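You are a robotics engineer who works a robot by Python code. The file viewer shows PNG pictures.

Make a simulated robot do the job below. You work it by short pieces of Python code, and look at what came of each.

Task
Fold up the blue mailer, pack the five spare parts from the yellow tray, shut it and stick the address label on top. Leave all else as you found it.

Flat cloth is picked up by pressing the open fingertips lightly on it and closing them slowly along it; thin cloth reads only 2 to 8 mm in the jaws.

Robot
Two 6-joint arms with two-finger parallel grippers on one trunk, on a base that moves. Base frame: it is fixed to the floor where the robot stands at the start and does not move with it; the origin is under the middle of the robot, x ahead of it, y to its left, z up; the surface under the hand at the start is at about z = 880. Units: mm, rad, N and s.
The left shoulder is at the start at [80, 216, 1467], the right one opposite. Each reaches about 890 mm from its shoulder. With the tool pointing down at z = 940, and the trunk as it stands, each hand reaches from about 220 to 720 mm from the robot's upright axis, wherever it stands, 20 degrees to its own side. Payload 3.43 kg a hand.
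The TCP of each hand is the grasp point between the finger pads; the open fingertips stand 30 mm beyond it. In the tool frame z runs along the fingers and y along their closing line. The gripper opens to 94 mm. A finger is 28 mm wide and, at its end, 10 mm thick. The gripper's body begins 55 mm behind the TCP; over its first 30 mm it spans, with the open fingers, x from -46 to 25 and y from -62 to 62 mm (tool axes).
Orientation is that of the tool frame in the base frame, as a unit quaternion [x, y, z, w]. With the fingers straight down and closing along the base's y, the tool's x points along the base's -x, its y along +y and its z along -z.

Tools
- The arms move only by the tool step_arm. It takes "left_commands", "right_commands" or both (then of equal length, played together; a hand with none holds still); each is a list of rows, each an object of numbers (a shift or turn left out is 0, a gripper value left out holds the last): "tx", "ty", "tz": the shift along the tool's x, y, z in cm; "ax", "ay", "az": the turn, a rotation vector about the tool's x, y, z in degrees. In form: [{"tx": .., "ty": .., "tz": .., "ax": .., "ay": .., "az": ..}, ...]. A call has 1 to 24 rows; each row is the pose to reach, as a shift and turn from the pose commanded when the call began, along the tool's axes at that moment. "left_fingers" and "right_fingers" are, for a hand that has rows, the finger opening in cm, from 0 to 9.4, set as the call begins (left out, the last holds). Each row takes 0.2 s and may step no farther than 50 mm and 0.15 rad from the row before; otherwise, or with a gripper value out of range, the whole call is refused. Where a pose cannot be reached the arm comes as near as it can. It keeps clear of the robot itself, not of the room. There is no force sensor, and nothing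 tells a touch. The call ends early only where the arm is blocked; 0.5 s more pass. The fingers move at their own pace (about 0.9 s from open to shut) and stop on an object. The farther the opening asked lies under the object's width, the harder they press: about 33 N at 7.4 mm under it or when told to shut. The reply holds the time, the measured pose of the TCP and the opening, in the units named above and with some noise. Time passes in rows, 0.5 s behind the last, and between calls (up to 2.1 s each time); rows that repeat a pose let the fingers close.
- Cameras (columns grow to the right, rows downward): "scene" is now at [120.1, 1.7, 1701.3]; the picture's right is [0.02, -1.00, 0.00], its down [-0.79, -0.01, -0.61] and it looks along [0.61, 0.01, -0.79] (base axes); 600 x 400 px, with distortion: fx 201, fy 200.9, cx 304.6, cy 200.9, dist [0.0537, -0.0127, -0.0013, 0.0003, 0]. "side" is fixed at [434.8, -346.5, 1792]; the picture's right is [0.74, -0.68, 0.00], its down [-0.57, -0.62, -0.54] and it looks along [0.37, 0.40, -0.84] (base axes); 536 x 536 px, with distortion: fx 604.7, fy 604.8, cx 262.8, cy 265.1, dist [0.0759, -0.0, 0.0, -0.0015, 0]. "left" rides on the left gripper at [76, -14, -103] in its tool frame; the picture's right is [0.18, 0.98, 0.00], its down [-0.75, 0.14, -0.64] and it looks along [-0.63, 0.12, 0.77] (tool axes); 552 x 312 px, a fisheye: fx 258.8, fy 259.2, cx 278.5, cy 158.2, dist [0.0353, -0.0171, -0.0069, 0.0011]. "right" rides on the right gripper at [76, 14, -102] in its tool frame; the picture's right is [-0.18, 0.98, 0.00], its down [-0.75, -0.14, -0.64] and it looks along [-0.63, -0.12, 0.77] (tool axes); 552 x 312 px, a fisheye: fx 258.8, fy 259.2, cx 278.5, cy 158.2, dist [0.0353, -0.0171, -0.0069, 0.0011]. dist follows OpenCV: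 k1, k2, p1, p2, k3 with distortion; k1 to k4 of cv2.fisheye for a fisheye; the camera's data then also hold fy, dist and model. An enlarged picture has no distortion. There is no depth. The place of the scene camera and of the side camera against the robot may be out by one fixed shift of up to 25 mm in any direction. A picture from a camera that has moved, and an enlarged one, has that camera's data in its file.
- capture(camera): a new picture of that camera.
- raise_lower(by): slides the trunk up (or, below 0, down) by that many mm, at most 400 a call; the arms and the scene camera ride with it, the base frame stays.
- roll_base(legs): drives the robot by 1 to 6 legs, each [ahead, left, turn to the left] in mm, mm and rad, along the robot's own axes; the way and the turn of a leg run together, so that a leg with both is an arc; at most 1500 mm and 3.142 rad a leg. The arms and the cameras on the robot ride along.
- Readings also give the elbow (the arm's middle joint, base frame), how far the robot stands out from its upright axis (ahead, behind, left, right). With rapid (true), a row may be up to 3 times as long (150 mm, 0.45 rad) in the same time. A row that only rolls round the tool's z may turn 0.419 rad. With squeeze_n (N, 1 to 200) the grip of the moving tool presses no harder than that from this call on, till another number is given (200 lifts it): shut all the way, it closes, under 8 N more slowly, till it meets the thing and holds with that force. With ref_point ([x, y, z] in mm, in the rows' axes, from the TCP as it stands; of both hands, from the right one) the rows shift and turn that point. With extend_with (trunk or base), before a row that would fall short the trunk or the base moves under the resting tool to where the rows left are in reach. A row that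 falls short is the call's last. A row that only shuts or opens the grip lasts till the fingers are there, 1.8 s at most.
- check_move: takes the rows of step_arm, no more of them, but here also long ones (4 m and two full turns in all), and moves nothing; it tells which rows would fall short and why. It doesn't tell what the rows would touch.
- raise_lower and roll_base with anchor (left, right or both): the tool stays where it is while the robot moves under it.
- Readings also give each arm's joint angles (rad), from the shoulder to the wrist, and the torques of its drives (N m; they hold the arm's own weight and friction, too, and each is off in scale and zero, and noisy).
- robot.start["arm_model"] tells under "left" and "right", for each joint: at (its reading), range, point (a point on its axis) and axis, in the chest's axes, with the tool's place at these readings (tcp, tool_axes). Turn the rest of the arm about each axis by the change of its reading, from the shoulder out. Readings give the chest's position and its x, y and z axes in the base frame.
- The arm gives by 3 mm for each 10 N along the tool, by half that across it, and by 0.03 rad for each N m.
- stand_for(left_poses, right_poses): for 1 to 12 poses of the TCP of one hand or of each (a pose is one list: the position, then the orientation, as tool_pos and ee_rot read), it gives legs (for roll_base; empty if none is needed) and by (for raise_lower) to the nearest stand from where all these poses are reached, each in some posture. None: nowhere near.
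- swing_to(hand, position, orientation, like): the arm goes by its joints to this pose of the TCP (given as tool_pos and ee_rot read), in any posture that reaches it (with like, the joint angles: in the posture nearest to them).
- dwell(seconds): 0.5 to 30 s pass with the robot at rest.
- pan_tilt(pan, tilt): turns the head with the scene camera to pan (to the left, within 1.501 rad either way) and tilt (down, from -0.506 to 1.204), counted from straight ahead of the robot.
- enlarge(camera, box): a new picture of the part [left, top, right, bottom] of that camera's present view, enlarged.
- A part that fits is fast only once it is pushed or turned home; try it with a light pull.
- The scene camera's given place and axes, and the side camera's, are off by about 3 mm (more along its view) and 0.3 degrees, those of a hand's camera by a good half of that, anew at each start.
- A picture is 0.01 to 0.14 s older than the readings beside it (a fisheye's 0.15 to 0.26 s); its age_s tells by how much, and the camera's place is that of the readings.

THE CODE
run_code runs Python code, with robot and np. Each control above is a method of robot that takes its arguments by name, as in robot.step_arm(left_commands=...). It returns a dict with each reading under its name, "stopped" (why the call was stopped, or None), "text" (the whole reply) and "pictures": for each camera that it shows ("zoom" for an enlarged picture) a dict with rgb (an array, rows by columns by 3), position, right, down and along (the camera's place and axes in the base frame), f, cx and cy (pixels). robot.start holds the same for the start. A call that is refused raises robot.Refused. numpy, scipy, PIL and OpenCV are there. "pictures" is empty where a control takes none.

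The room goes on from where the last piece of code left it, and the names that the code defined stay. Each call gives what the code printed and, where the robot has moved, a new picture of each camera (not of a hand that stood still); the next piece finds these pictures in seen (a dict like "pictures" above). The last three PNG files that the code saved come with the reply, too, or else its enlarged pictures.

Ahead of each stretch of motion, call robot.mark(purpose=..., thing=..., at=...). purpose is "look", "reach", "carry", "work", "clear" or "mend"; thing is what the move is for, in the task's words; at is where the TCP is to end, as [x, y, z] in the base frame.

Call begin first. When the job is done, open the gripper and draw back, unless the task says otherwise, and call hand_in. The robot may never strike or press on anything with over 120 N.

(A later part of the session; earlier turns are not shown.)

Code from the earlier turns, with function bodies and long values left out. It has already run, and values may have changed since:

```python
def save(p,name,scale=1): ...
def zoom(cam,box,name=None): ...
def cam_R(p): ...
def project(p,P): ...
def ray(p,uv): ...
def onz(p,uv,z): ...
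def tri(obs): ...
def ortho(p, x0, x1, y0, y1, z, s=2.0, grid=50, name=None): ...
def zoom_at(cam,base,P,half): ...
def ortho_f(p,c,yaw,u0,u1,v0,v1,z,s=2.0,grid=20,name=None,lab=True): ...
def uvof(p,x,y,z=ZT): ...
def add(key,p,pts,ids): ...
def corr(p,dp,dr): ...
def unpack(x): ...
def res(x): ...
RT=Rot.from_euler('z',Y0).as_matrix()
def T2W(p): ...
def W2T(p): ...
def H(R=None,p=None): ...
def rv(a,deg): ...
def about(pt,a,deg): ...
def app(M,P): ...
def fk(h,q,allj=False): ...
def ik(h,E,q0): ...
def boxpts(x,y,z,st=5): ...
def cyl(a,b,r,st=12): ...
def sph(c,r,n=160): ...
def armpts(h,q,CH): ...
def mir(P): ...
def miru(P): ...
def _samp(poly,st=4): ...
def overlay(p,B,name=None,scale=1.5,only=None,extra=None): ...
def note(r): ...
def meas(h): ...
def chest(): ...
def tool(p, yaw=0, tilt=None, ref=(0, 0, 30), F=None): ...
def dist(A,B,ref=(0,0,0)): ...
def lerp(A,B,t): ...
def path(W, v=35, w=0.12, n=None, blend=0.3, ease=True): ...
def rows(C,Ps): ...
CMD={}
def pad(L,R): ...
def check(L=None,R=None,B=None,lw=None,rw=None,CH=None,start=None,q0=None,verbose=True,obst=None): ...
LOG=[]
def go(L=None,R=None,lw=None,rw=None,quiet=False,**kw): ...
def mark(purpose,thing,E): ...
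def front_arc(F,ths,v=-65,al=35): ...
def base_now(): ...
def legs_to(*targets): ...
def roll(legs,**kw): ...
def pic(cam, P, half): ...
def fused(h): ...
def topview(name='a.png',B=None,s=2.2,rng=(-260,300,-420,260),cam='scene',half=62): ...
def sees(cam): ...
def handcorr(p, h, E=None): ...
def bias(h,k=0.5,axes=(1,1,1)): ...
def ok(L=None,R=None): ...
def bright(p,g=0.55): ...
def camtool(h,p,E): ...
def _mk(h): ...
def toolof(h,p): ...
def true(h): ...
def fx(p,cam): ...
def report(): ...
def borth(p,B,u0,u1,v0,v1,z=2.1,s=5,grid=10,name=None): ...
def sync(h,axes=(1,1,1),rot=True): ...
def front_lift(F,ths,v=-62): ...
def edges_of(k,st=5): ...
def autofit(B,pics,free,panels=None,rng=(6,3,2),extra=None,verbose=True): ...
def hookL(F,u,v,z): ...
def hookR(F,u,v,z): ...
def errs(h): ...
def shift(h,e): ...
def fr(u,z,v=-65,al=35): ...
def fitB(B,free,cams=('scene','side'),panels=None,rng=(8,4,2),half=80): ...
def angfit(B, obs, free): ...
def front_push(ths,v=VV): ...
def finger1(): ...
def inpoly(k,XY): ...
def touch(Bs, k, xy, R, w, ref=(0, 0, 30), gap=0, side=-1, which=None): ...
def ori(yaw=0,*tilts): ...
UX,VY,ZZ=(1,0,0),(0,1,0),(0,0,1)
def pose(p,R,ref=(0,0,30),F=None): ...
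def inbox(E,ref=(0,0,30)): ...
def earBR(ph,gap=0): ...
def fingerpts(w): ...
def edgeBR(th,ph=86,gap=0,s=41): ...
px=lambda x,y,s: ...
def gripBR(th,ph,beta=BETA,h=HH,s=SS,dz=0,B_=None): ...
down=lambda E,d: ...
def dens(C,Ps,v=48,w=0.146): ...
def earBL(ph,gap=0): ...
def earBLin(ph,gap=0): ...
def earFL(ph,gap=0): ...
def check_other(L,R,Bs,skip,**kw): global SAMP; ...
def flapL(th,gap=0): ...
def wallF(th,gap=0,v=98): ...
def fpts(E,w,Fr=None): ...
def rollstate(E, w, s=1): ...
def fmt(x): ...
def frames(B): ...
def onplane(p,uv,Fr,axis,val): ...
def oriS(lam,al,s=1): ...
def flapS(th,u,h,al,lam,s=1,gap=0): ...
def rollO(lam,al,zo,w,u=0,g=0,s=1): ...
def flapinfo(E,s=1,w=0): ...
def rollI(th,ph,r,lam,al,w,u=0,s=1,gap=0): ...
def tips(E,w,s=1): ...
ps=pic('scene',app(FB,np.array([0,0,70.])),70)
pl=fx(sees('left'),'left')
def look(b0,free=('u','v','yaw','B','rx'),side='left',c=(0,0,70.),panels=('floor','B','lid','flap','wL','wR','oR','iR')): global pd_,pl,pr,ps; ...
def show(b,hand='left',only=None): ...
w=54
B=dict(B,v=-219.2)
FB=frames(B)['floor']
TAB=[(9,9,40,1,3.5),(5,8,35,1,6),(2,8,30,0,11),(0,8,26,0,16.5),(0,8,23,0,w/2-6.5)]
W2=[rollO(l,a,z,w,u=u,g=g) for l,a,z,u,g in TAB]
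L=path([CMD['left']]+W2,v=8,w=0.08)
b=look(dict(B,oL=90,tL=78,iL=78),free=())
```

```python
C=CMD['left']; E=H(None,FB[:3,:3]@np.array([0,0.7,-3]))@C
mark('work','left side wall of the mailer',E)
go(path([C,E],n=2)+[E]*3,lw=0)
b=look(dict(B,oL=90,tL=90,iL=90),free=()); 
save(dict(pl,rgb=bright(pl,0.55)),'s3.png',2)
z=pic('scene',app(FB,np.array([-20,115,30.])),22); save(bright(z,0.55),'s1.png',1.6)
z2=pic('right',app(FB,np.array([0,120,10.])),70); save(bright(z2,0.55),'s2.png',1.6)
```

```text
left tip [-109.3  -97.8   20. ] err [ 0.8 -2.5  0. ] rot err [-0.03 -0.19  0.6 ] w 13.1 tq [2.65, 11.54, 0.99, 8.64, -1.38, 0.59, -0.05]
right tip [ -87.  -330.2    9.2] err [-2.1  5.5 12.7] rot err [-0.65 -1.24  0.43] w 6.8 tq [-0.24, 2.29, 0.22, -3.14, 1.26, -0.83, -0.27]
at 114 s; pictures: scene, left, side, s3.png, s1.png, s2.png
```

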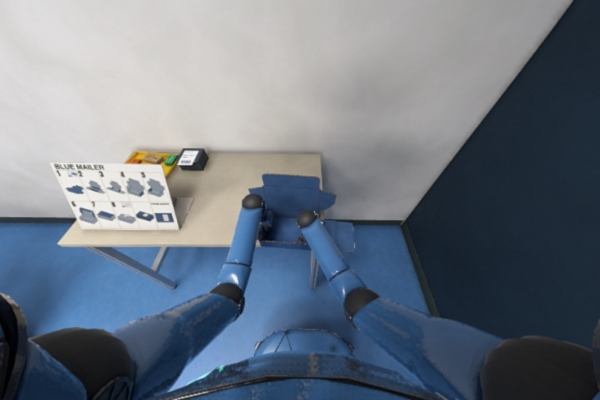

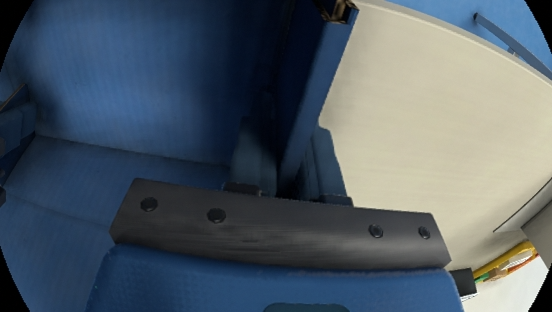

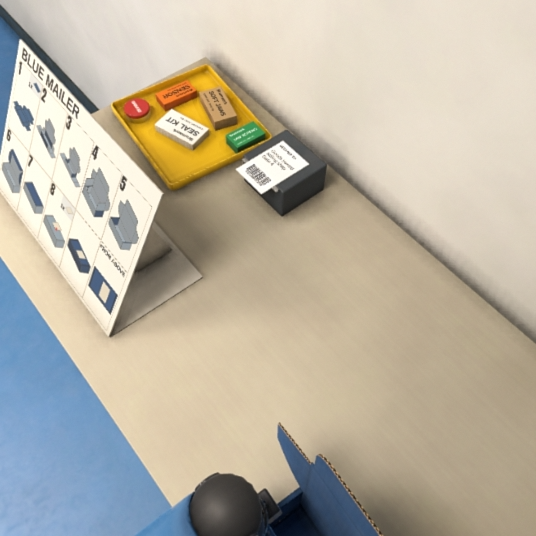

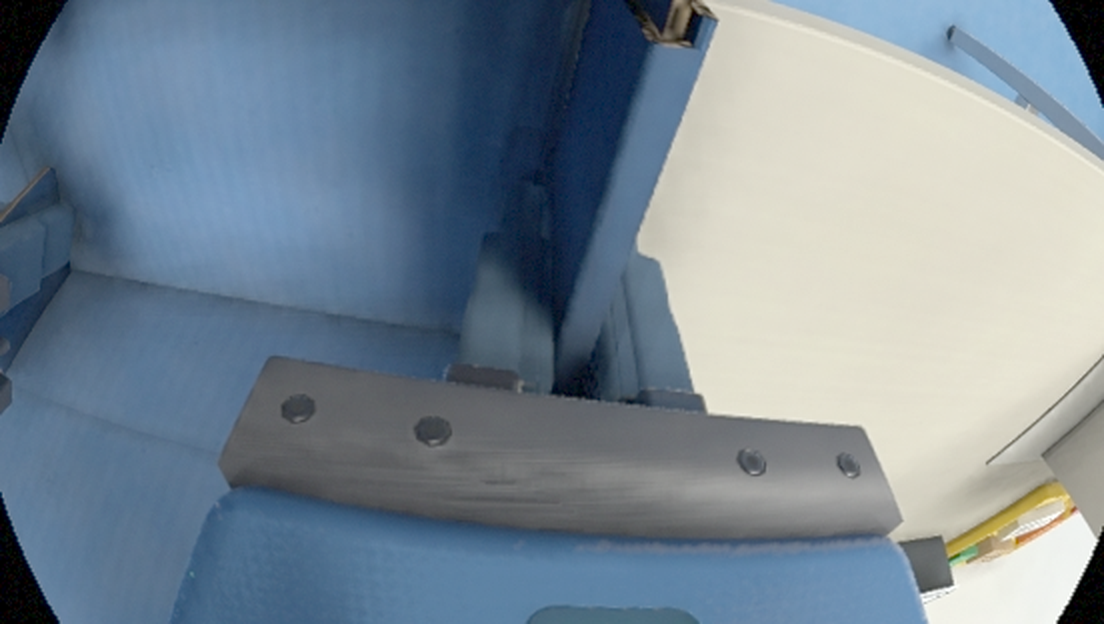

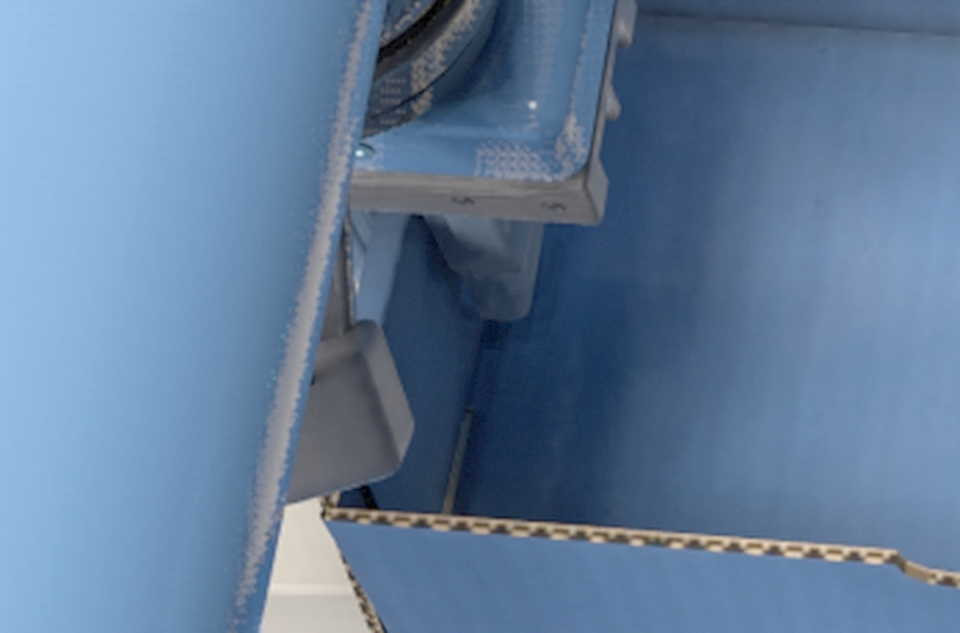

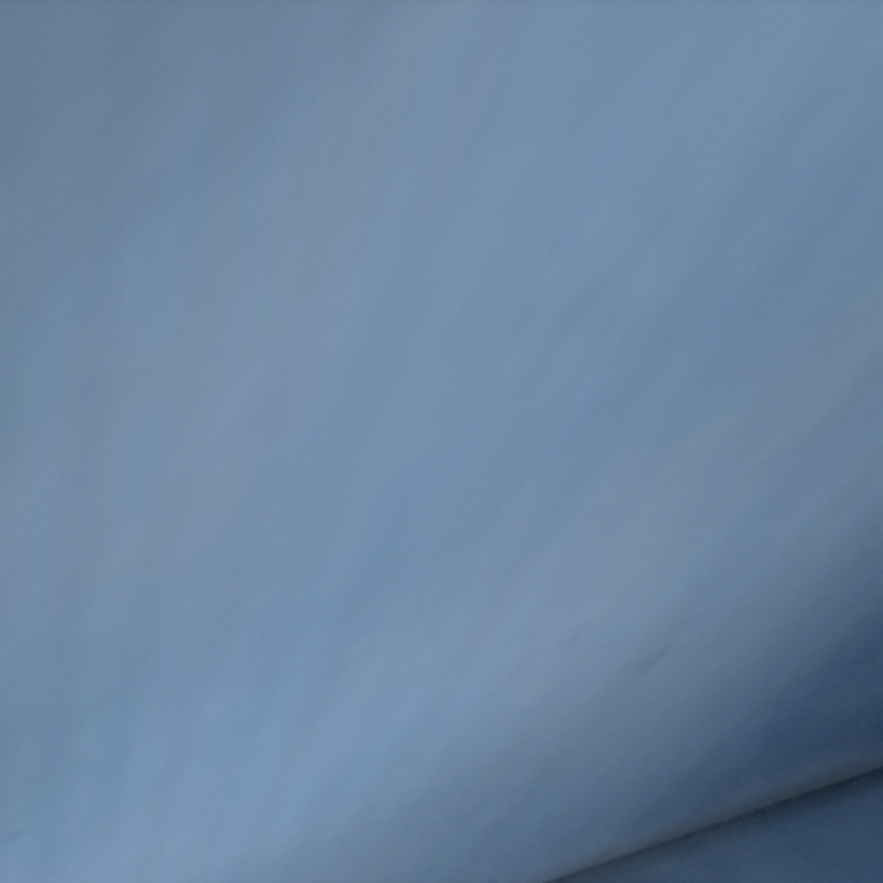

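```python
print(LOG[-1][1].keys()); print({k:v for k,v in LOG[-1][1].items() if k in('stopped','text')})
z=pic('left',app(FB,np.array([-42,120,2.])),30); save(bright(z,0.45),'s1.png',1.6)
z2=pic('side',app(FB,np.array([42,120,2.])),22); save(bright(z2,0.45),'s2.png',1.6)
z3=pic('scene',app(FB,np.array([-40,120,2.])),17); save(bright(z3,0.45),'s3.png',1.6)
```

```text
dict_keys(['stopped', 'clock', 'left_tool_pos', 'left_ee_rot', 'left_grip_width', 'left_joint angles', 'left_joint torques', 'left_elbow', 'right_tool_pos', 'right_ee_rot', 'right_grip_width', 'right_joint angles', 'right_joint torques', 'right_elbow', 'trunk travel left (down, up)', 'robot x, y, heading', 'stands out', 'chest position', 'chest axes', 'head pan, tilt', 'arm_model', "left joints allow a turn about the tool's z of", "right joints allow a turn about the tool's z of", 'stopped in row 12 (left hand)'])
{'stopped': None}
at 114 s; pictures: s1.png, s2.png, s3.png
```

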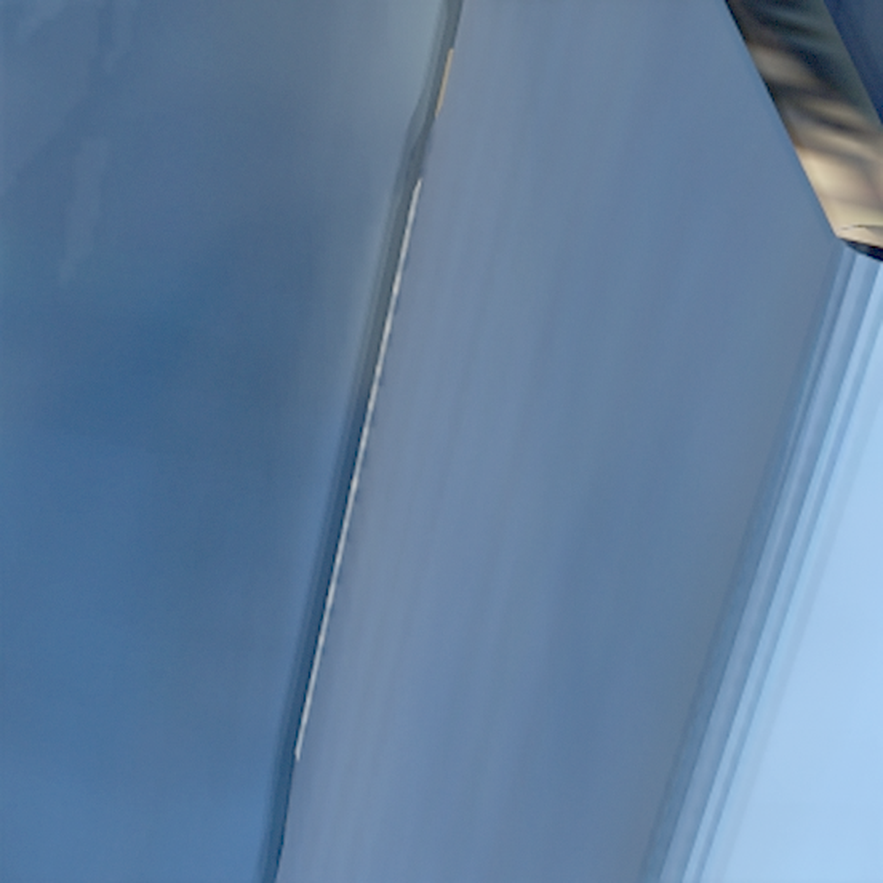

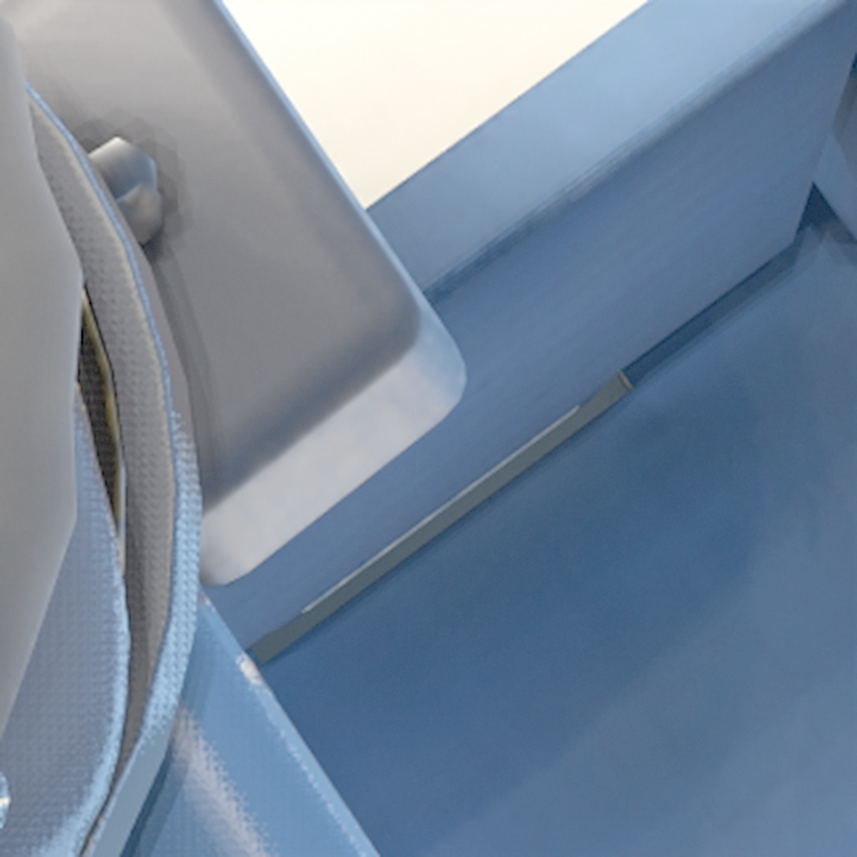

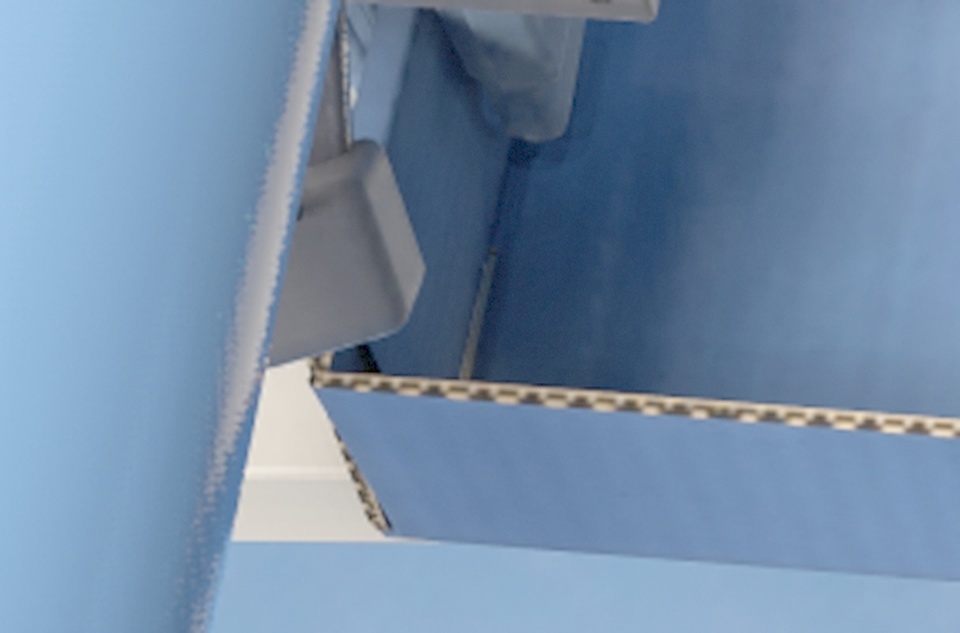

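```python
if 'note0' not in globals():
    note0=note
    def note(r):
        global TXT; TXT=r['text']; return note0(r)
C=CMD['left']; E=H(None,FB[:3,:3]@np.array([0,-0.8,-11]))@C
mark('work','left side wall of the mailer',E)
go(path([C,E],n=4))
print(TXT[:300]); print(TXT[-300:])
z=pic('left',app(FB,np.array([-42,120,2.])),30); save(bright(z,0.45),'s1.png',1.6)
z2=pic('side',app(FB,np.array([42,120,2.])),22); save(bright(z2,0.45),'s2.png',1.6)
pl=fx(sees('left'),'left'); save(dict(pl,rgb=bright(pl,0.55)),'s3.png',2)
```

```text
left tip [-109.3  -97.6   20. ] err [ 0.9 -1.6 11. ] rot err [ 0.11 -0.21  0.55] w 12.6 tq [1.4, 4.27, 0.88, 0.04, -0.44, 1.29, -0.07]
right tip [ -87.  -330.2    9.2] err [-2.1  5.5 12.7] rot err [-0.58 -1.28  0.45] w 6.8 tq [-0.26, 1.91, -0.15, -3.6, 1.49, -1.43, -0.19]
clock: 114.6
left_tool_pos: [511.5, -226.9, 929.4]
left_ee_rot: [0.067, 0.995, -0.004, 0.071]
left_grip_width: 12.6
left_joint angles: [-0.059, 0.291, 0.0, 1.393, 0.0, -1.546, 0.002]
left_joint torques: [1.4, 4.27, 0.88, 0.04, -0.44, 1.29, -0.07]
left_elbow: [170.3, -182.1, 1129.5]
right_tool_pos: [
7, -2.967]
trunk travel left (down, up): [-798.0, 42.0]
robot x, y, heading: [-61.9, -368.0, -0.08]
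stands out: [607.0, 399.0, 368.0, 356.0]
chest position: [-71.1, -369.9, 1467.6]
chest axes: [[0.997, -0.0773, 0.0053], [0.0773, 0.997, 0.0007], [-0.0054, -0.0003, 1.0]]
head pan, tilt: [0.019, 0.918]
at 115 s; pictures: scene, side, s1.png, s2.png, s3.png
```

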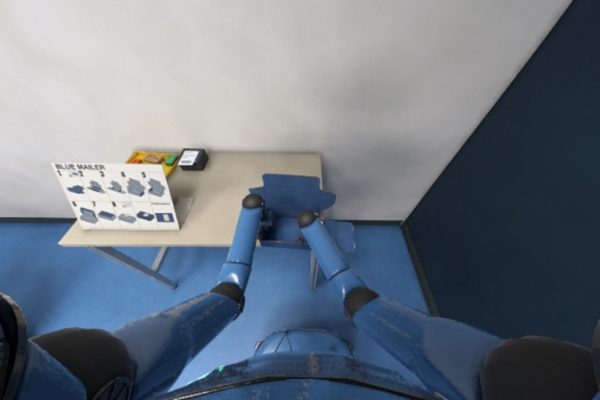

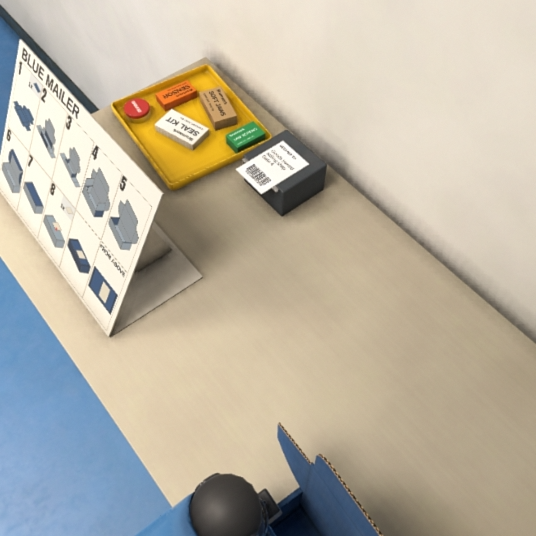

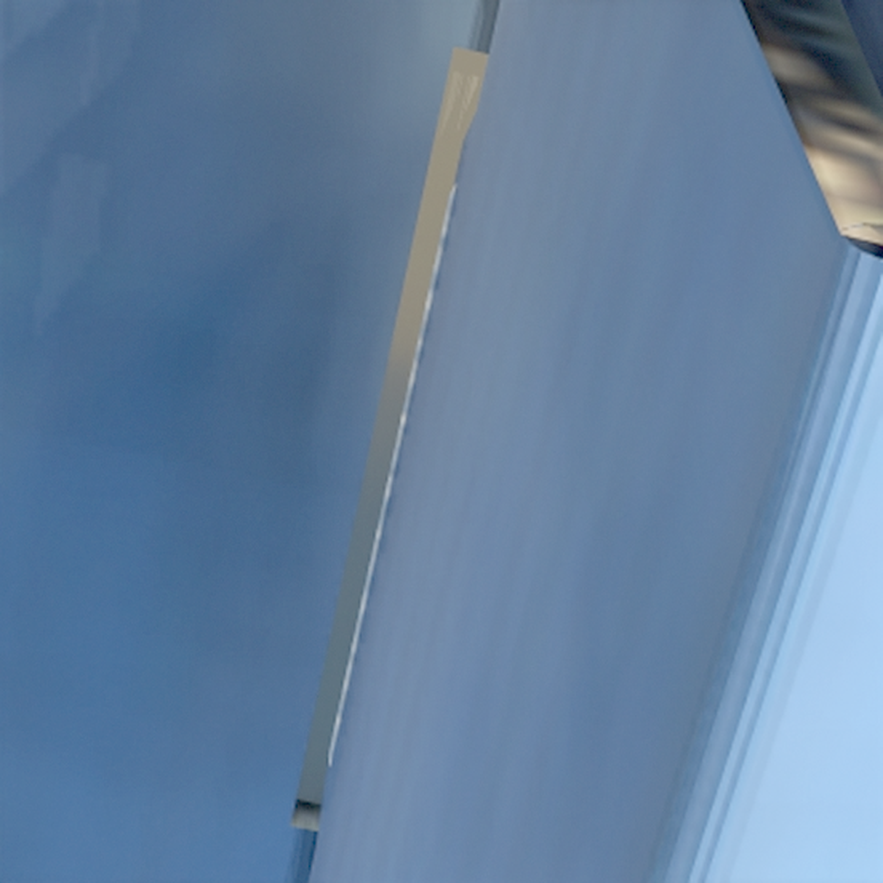

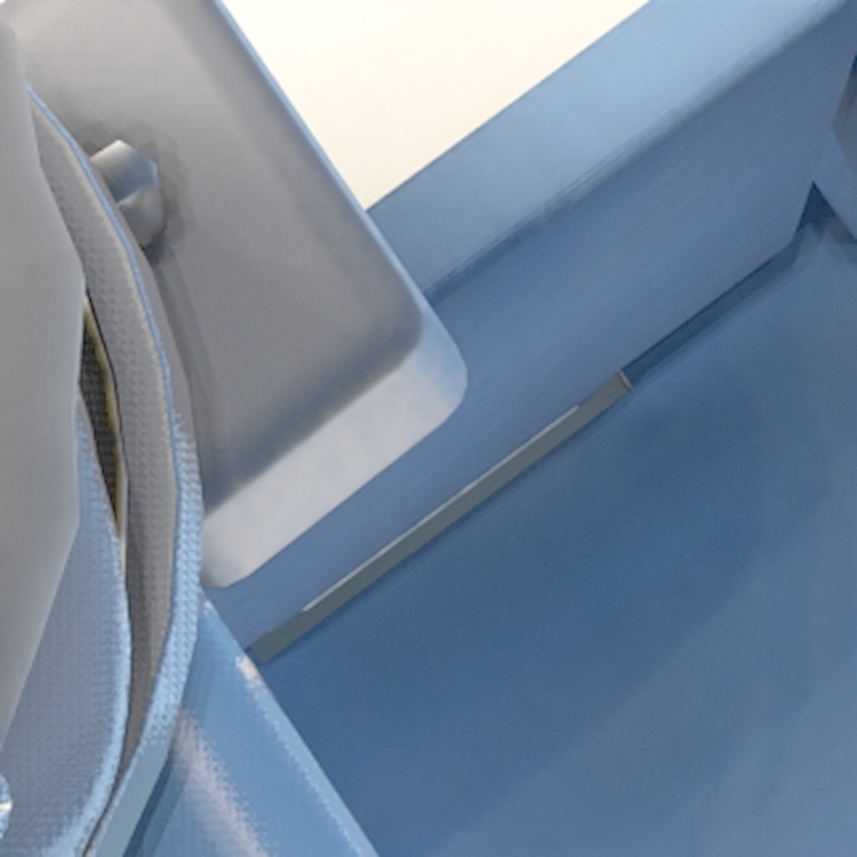

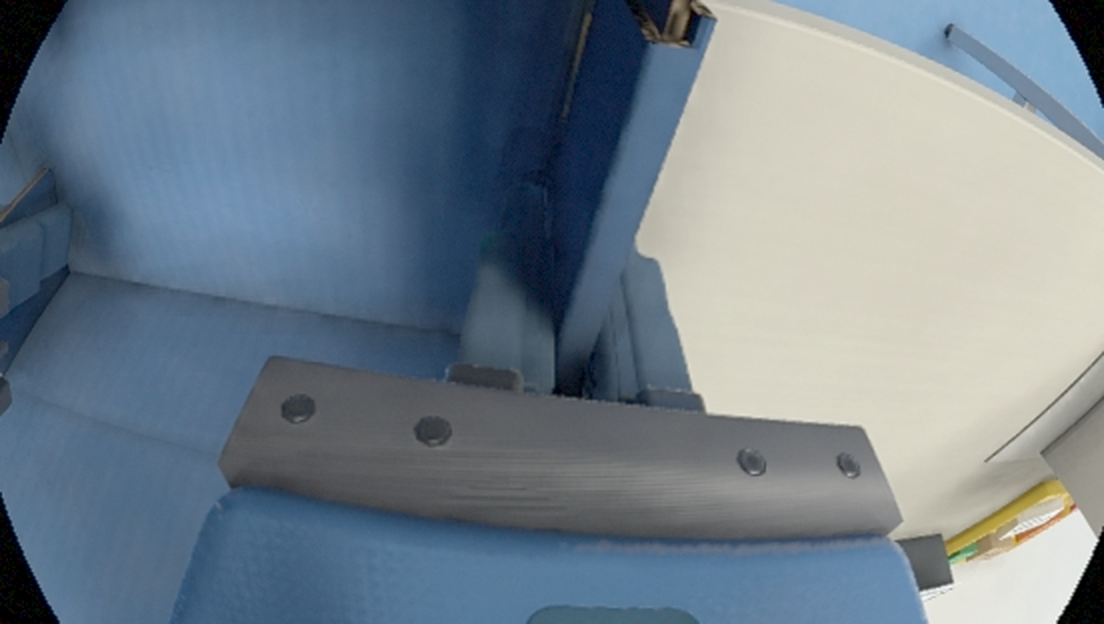

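```python
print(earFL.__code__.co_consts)
B=dict(B,oL=90,tL=90,iL=90,eFL=90,eBL=90)
ps=pic('scene',app(FB,np.array([0,-40,50.])),70); pr=fx(sees('right'),'right'); pl=fx(sees('left'),'left')
b=autofit(B,[ps],['u','v','yaw','B','F'],panels=['floor','B','F','lid','flap','wL','wR','oR','iR'],rng=(6,3,2))
b=autofit(B,[ps,pl,pr],['u','v','yaw','B','F'],panels=['floor','B','F','lid','flap','wL','wR','oR','iR','oL'],rng=(6,3,2))
overlay(dict(ps,rgb=bright(ps,0.75)),b,'s1.png',1.7)
for ph in (-36,0,45,90,135,171):
    E=earFL(ph); print(ph,inbox(E),np.round(FB[:3,:3].T@E[:3,2],2),np.round(FB[:3,:3].T@E[:3,0],2))
E=CMD['right']; print(inbox(E),np.round(FB[:3,:3].T@E[:3,2],2),np.round(FB[:3,:3].T@E[:3,0],2))
sc=fx(sees('scene'),'scene'); print(W2T(onz(sc,(403,221),0.)),W2T(onz(sc,(437,345),0.)))
```

```text
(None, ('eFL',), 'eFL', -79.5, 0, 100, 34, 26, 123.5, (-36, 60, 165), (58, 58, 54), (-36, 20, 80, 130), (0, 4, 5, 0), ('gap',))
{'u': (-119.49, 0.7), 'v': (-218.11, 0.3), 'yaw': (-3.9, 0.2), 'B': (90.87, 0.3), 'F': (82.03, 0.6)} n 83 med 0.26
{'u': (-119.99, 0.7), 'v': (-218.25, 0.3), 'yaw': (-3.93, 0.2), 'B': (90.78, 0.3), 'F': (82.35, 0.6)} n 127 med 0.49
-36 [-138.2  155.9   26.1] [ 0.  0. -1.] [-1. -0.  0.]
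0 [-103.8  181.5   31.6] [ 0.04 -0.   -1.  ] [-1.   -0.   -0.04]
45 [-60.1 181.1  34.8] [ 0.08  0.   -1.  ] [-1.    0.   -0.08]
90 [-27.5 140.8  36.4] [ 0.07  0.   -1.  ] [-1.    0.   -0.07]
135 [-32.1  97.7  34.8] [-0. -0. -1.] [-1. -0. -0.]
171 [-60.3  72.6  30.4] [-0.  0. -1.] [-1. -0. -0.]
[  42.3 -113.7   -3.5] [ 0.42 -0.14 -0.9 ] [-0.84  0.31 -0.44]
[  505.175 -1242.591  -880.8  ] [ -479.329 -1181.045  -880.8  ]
at 115 s; pictures: s1.png
```

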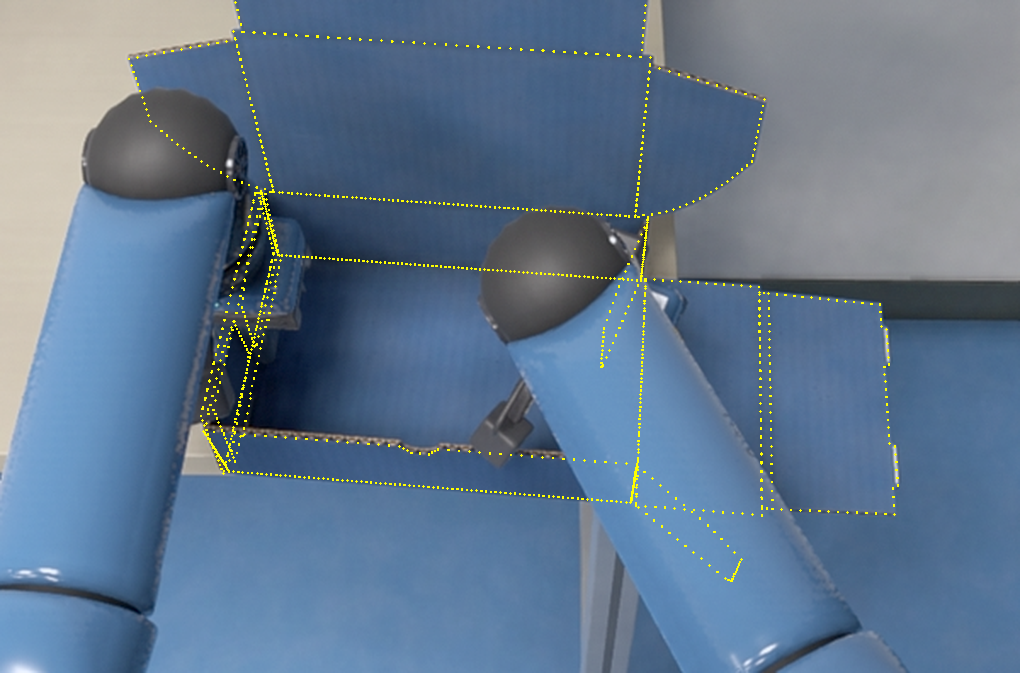

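```python
B=dict(B,u=-119.5,v=-218.4,yaw=-3.95,F=82.3); FB=frames(B)['floor']
C=CMD['right']
U=H(None,RT@np.array([-1.5,3,12.5]))@C
U2=U@H(None,[0,0,-60])
E3=pose([-10,-135,98],ori(8,(VY,-16)))
R=[lerp(C,U,0.4),lerp(C,U,0.8),U,U]+path([U,U2,E3],v=28,w=0.1)
for E in R: print(inbox(E))
print(ok(None,R)); check_other(None,R,dict(B,B=86),['eBR','floor'],rw=24)
mark('clear','back-right ear of the mailer',R[-1])
go(None,R,rw=22)
B=dict(B,B=84,eBR=86)
ps=pic('scene',app(FB,np.array([0,-40,50.])),70); pr=fx(sees('right'),'right'); pl=fx(sees('left'),'left'); pd_=pic('side',app(FB,np.array([20,110,70.])),90)
b=autofit(B,[ps,pd_],['B','lid'],panels=['B','lid','flap','wL','wR'],rng=(16,8,3,2))
show(b,'right')
```

```text
[  41.9 -113.5    1.5]
[  41.2 -112.3    6.5]
[  40.9 -111.7    9. ]
[  40.9 -111.7    9. ]
[  34.9 -109.6   21.9]
[  23.6 -107.2   45.5]
[  13.3 -110.3   64.5]
[   6.8 -115.4   74.9]
[   1.6 -120.9   82.5]
[  -3.3 -126.7   89. ]
[  -8.1 -132.6   95.4]
[ -10. -135.   98.]
True
n=12 arm-arm 83.47@5; left -dq -0.04@0; left body-box 12.72@11 tL; left body-z 89.69@0; left fing-box 0.27@0 oL; left jointmargin 0.49@0 j5; left tip-z 7.05@0; right -dq -0.12@7; right body-box 3.02@0 F; right body-z 66.05@0; right fing-box 0.43@1 oR; right jointmargin 0.32@11 j5; right tip-z -4.87@0
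left tip [-107.8  -96.4   19.6] err [ 2.4 -0.4 10.6] rot err [ 0.17 -0.51  0.52] w 12.6 tq [0.78, 4.6, 1.03, 1.14, -0.27, 1.57, 0.05]
right tip [-143.2 -348.    97.2] err [-4.4  4.4 -0.8] rot err [-0.21  0.08  0.74] w 22.7 tq [-0.23, 14.34, -0.05, 6.09, -0.28, 0.23, -0.06]
{'B': (82.43, 0.4), 'lid': (1.68, 0.6)} n 90 med 0.7
at 118 s; pictures: scene, right, side, s1.png, s2.png, s3.png
```

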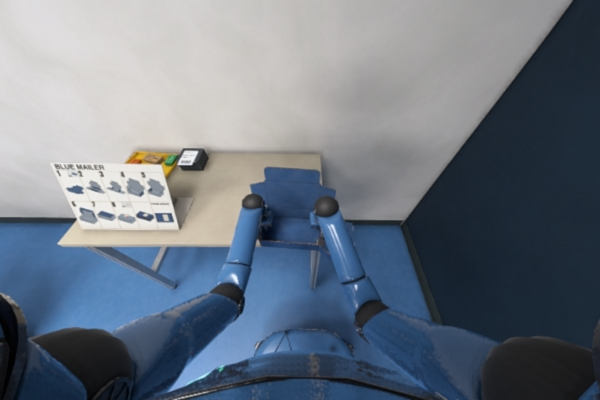

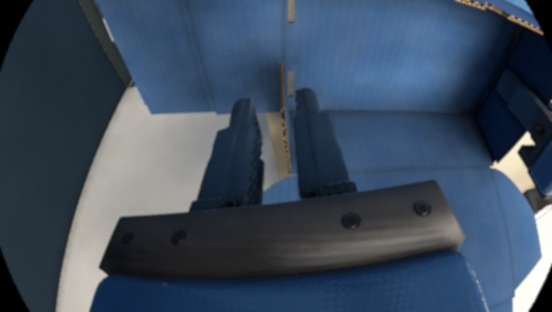

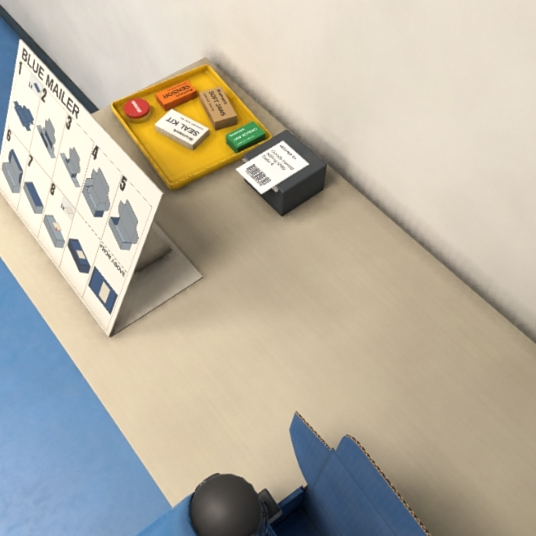

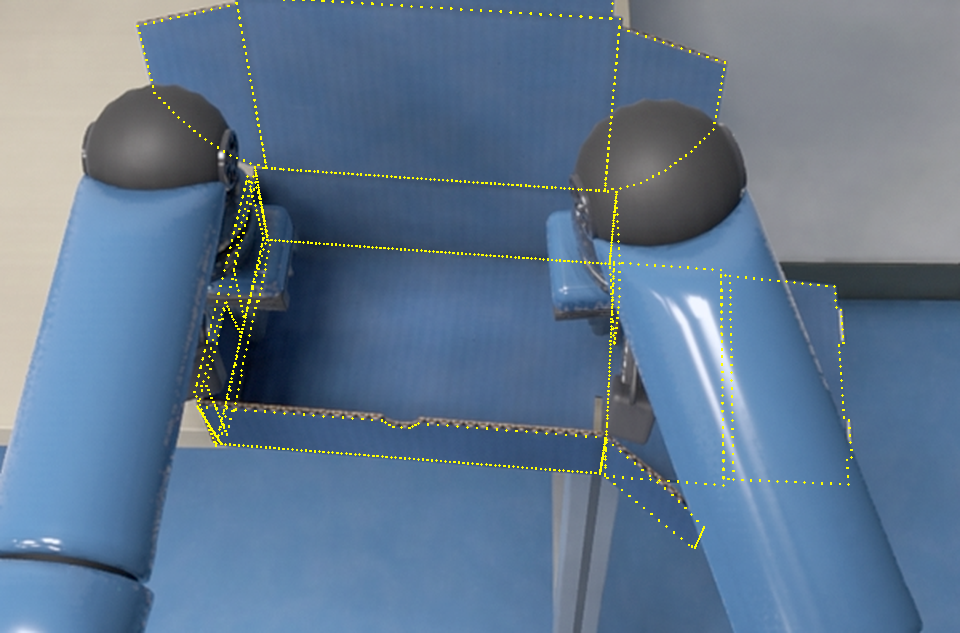

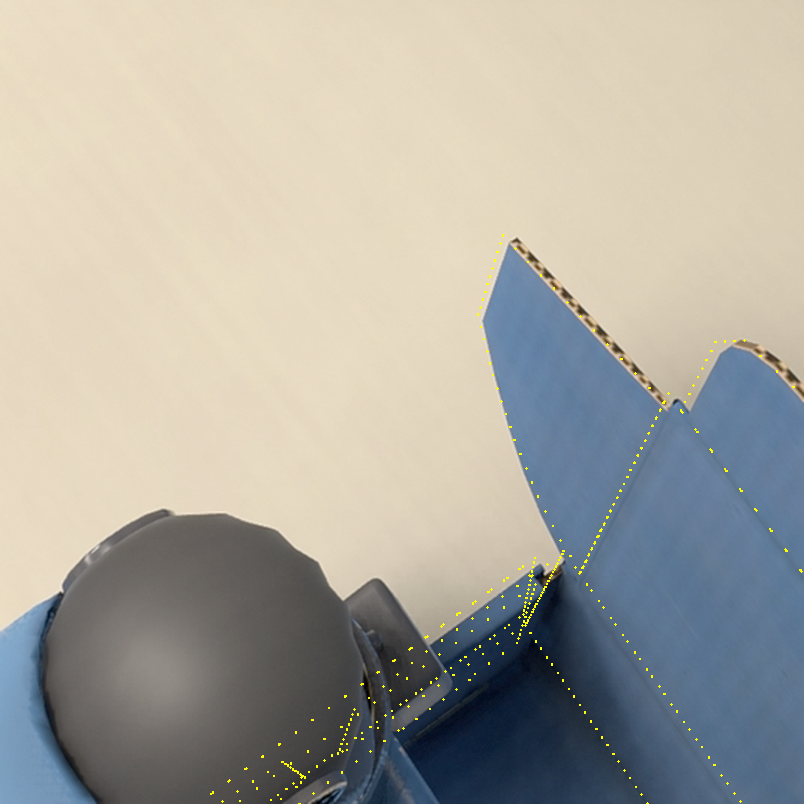

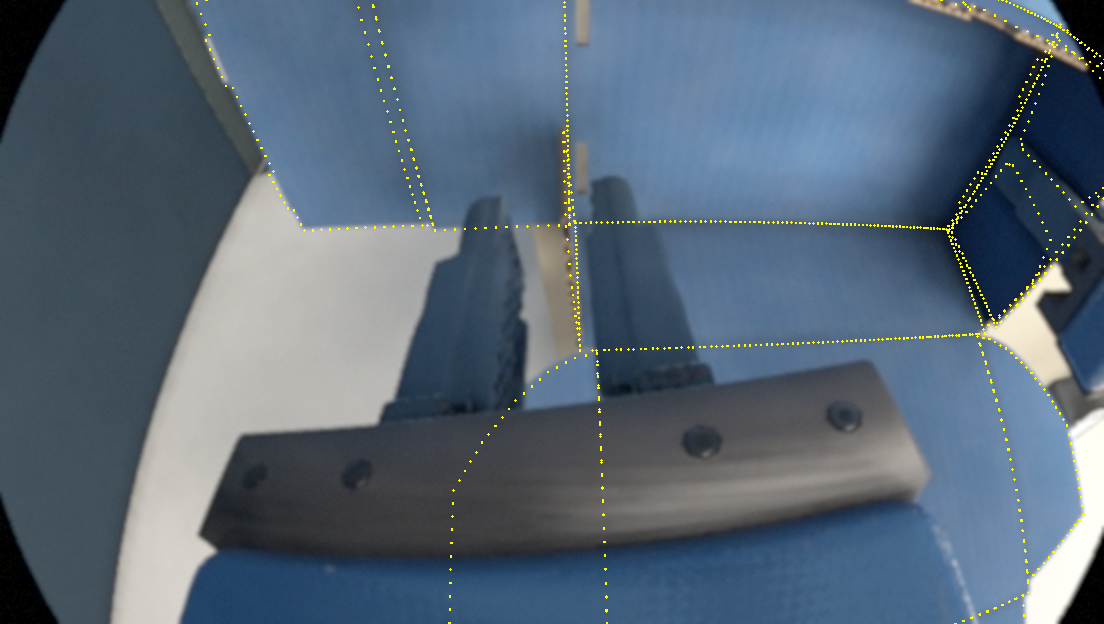

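```python
e=errs('right'); print(e); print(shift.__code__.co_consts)
CMD['right']=H(None,RT@e.mean(0))@CMD['right']; print(errs('right').mean(0))
b=autofit(dict(B,B=83),[ps,pr],['u','v','yaw','B','F','eFR'],panels=['floor','B','F','lid','flap','wL','wR','oR','iR','eFR'],rng=(6,3,2))
B=dict(B,B=83.3,eBR=85,u=round(b['u'],1),v=round(b['v'],1),yaw=round(b['yaw'],2),F=82); FB=frames(B)['floor']
def earFR(ph,gap=0):
    return touch(dict(B,eFR=ph),'eFR',(-79.5-np.interp(ph,[0,100],[32,24]),-(123.5+np.interp(ph,[-36,60,165],[56,55,54]))),ori(0,(VY,-np.interp(ph,[-36,20,80,130],[3,4,5,0]))),0,gap=gap)
A0=earFR(-36,gap=16)
R1=path([CMD['right'],pose([-80,-160,100],ori(4,(VY,-13))),H(None,[0,0,72])@earFR(-36,gap=20)@H(rv([0,1,0],0),[0,0,0]) if False else pose(inbox(A0)+np.array([-3,0,68]),ori(0,(VY,-9))),A0],v=32,w=0.1,blend=0.25)
for E in R1: print(inbox(E))
print(ok(None,R1)); check(None,R1,B,rw=22)
PH=[-36,-10,20,50,80,110,135,155,169]
R2=path([A0]+[earFR(p) for p in PH],v=20,w=0.1,blend=0.2)
for E in R2: print(inbox(E))
print(ok(None,R1+R2)); check_other(None,R1+R2,B,['eFR'],rw=0)
```

```text
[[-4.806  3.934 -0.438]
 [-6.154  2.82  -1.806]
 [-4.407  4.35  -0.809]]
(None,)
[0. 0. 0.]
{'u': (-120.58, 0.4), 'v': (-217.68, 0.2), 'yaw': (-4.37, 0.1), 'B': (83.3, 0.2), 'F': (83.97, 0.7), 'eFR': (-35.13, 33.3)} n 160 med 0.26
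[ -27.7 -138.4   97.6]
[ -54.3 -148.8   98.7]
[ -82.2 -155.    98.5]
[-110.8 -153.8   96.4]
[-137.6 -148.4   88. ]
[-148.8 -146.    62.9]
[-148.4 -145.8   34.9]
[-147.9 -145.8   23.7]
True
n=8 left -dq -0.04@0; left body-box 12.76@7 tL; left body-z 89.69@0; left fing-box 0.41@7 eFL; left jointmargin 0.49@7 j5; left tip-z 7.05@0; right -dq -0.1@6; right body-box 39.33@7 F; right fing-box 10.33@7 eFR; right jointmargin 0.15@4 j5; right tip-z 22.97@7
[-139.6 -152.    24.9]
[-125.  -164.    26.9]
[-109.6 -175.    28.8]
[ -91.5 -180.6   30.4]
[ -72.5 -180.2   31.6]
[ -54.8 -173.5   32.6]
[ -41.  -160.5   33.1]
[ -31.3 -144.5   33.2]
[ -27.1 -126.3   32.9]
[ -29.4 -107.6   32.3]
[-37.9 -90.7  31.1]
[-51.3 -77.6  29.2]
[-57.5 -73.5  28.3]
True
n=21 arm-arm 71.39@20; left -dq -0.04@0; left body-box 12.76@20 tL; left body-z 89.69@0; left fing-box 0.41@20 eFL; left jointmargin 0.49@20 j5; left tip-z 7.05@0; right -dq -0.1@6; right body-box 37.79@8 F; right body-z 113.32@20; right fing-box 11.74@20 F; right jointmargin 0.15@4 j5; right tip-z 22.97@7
at 118 s; pictures: scene, side
```

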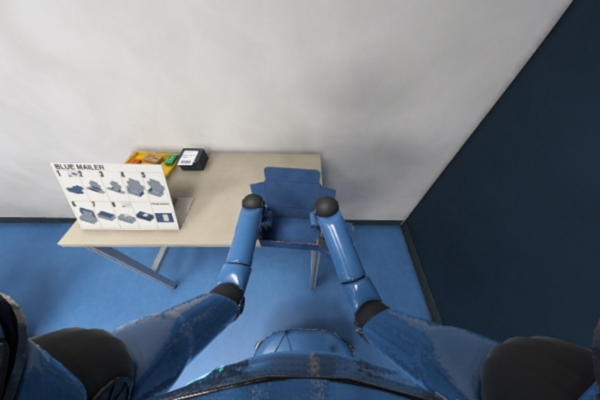

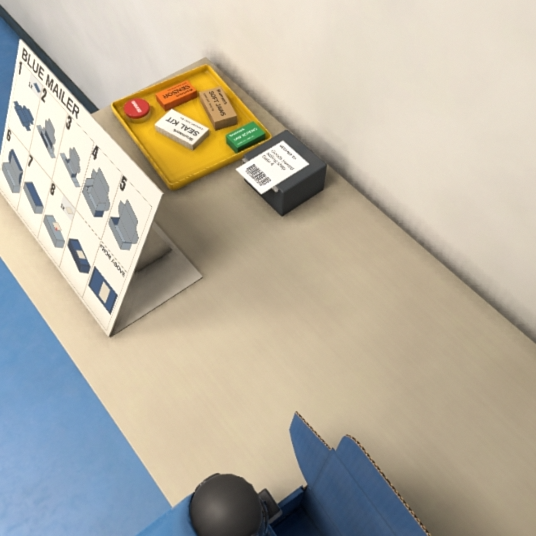

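```python
mark('work','front-right ear of the mailer',R2[-1])
go(None,R1+R2,rw=0)
ps=pic('scene',app(FB,np.array([0,-40,50.])),60); pr=fx(sees('right'),'right'); pl=fx(sees('left'),'left'); pd_=pic('side',app(FB,np.array([20,110,70.])),90)
b=dict(B,eFR=169)
overlay(dict(ps,rgb=bright(ps,0.75)),b,'s1.png',1.6); overlay(dict(pr,rgb=bright(pr,0.7)),b,'s3.png',2)
```

```text
left tip [-108.   -97.    19.9] err [ 2.2 -1.  10.9] rot err [ 0.16 -0.48  0.43] w 12.6 tq [0.27, 3.5, 0.4, 1.16, 0.03, 1.61, 0.16]
right tip [-182.9 -286.1   29.6] err [0.7 0.4 1.3] rot err [-0.52 -0.3   0.96] w 0.0 tq [-2.62, 14.42, -0.19, 6.11, 0.72, -0.42, -0.02]
at 123 s; pictures: scene, right, side, s1.png, s3.png
```

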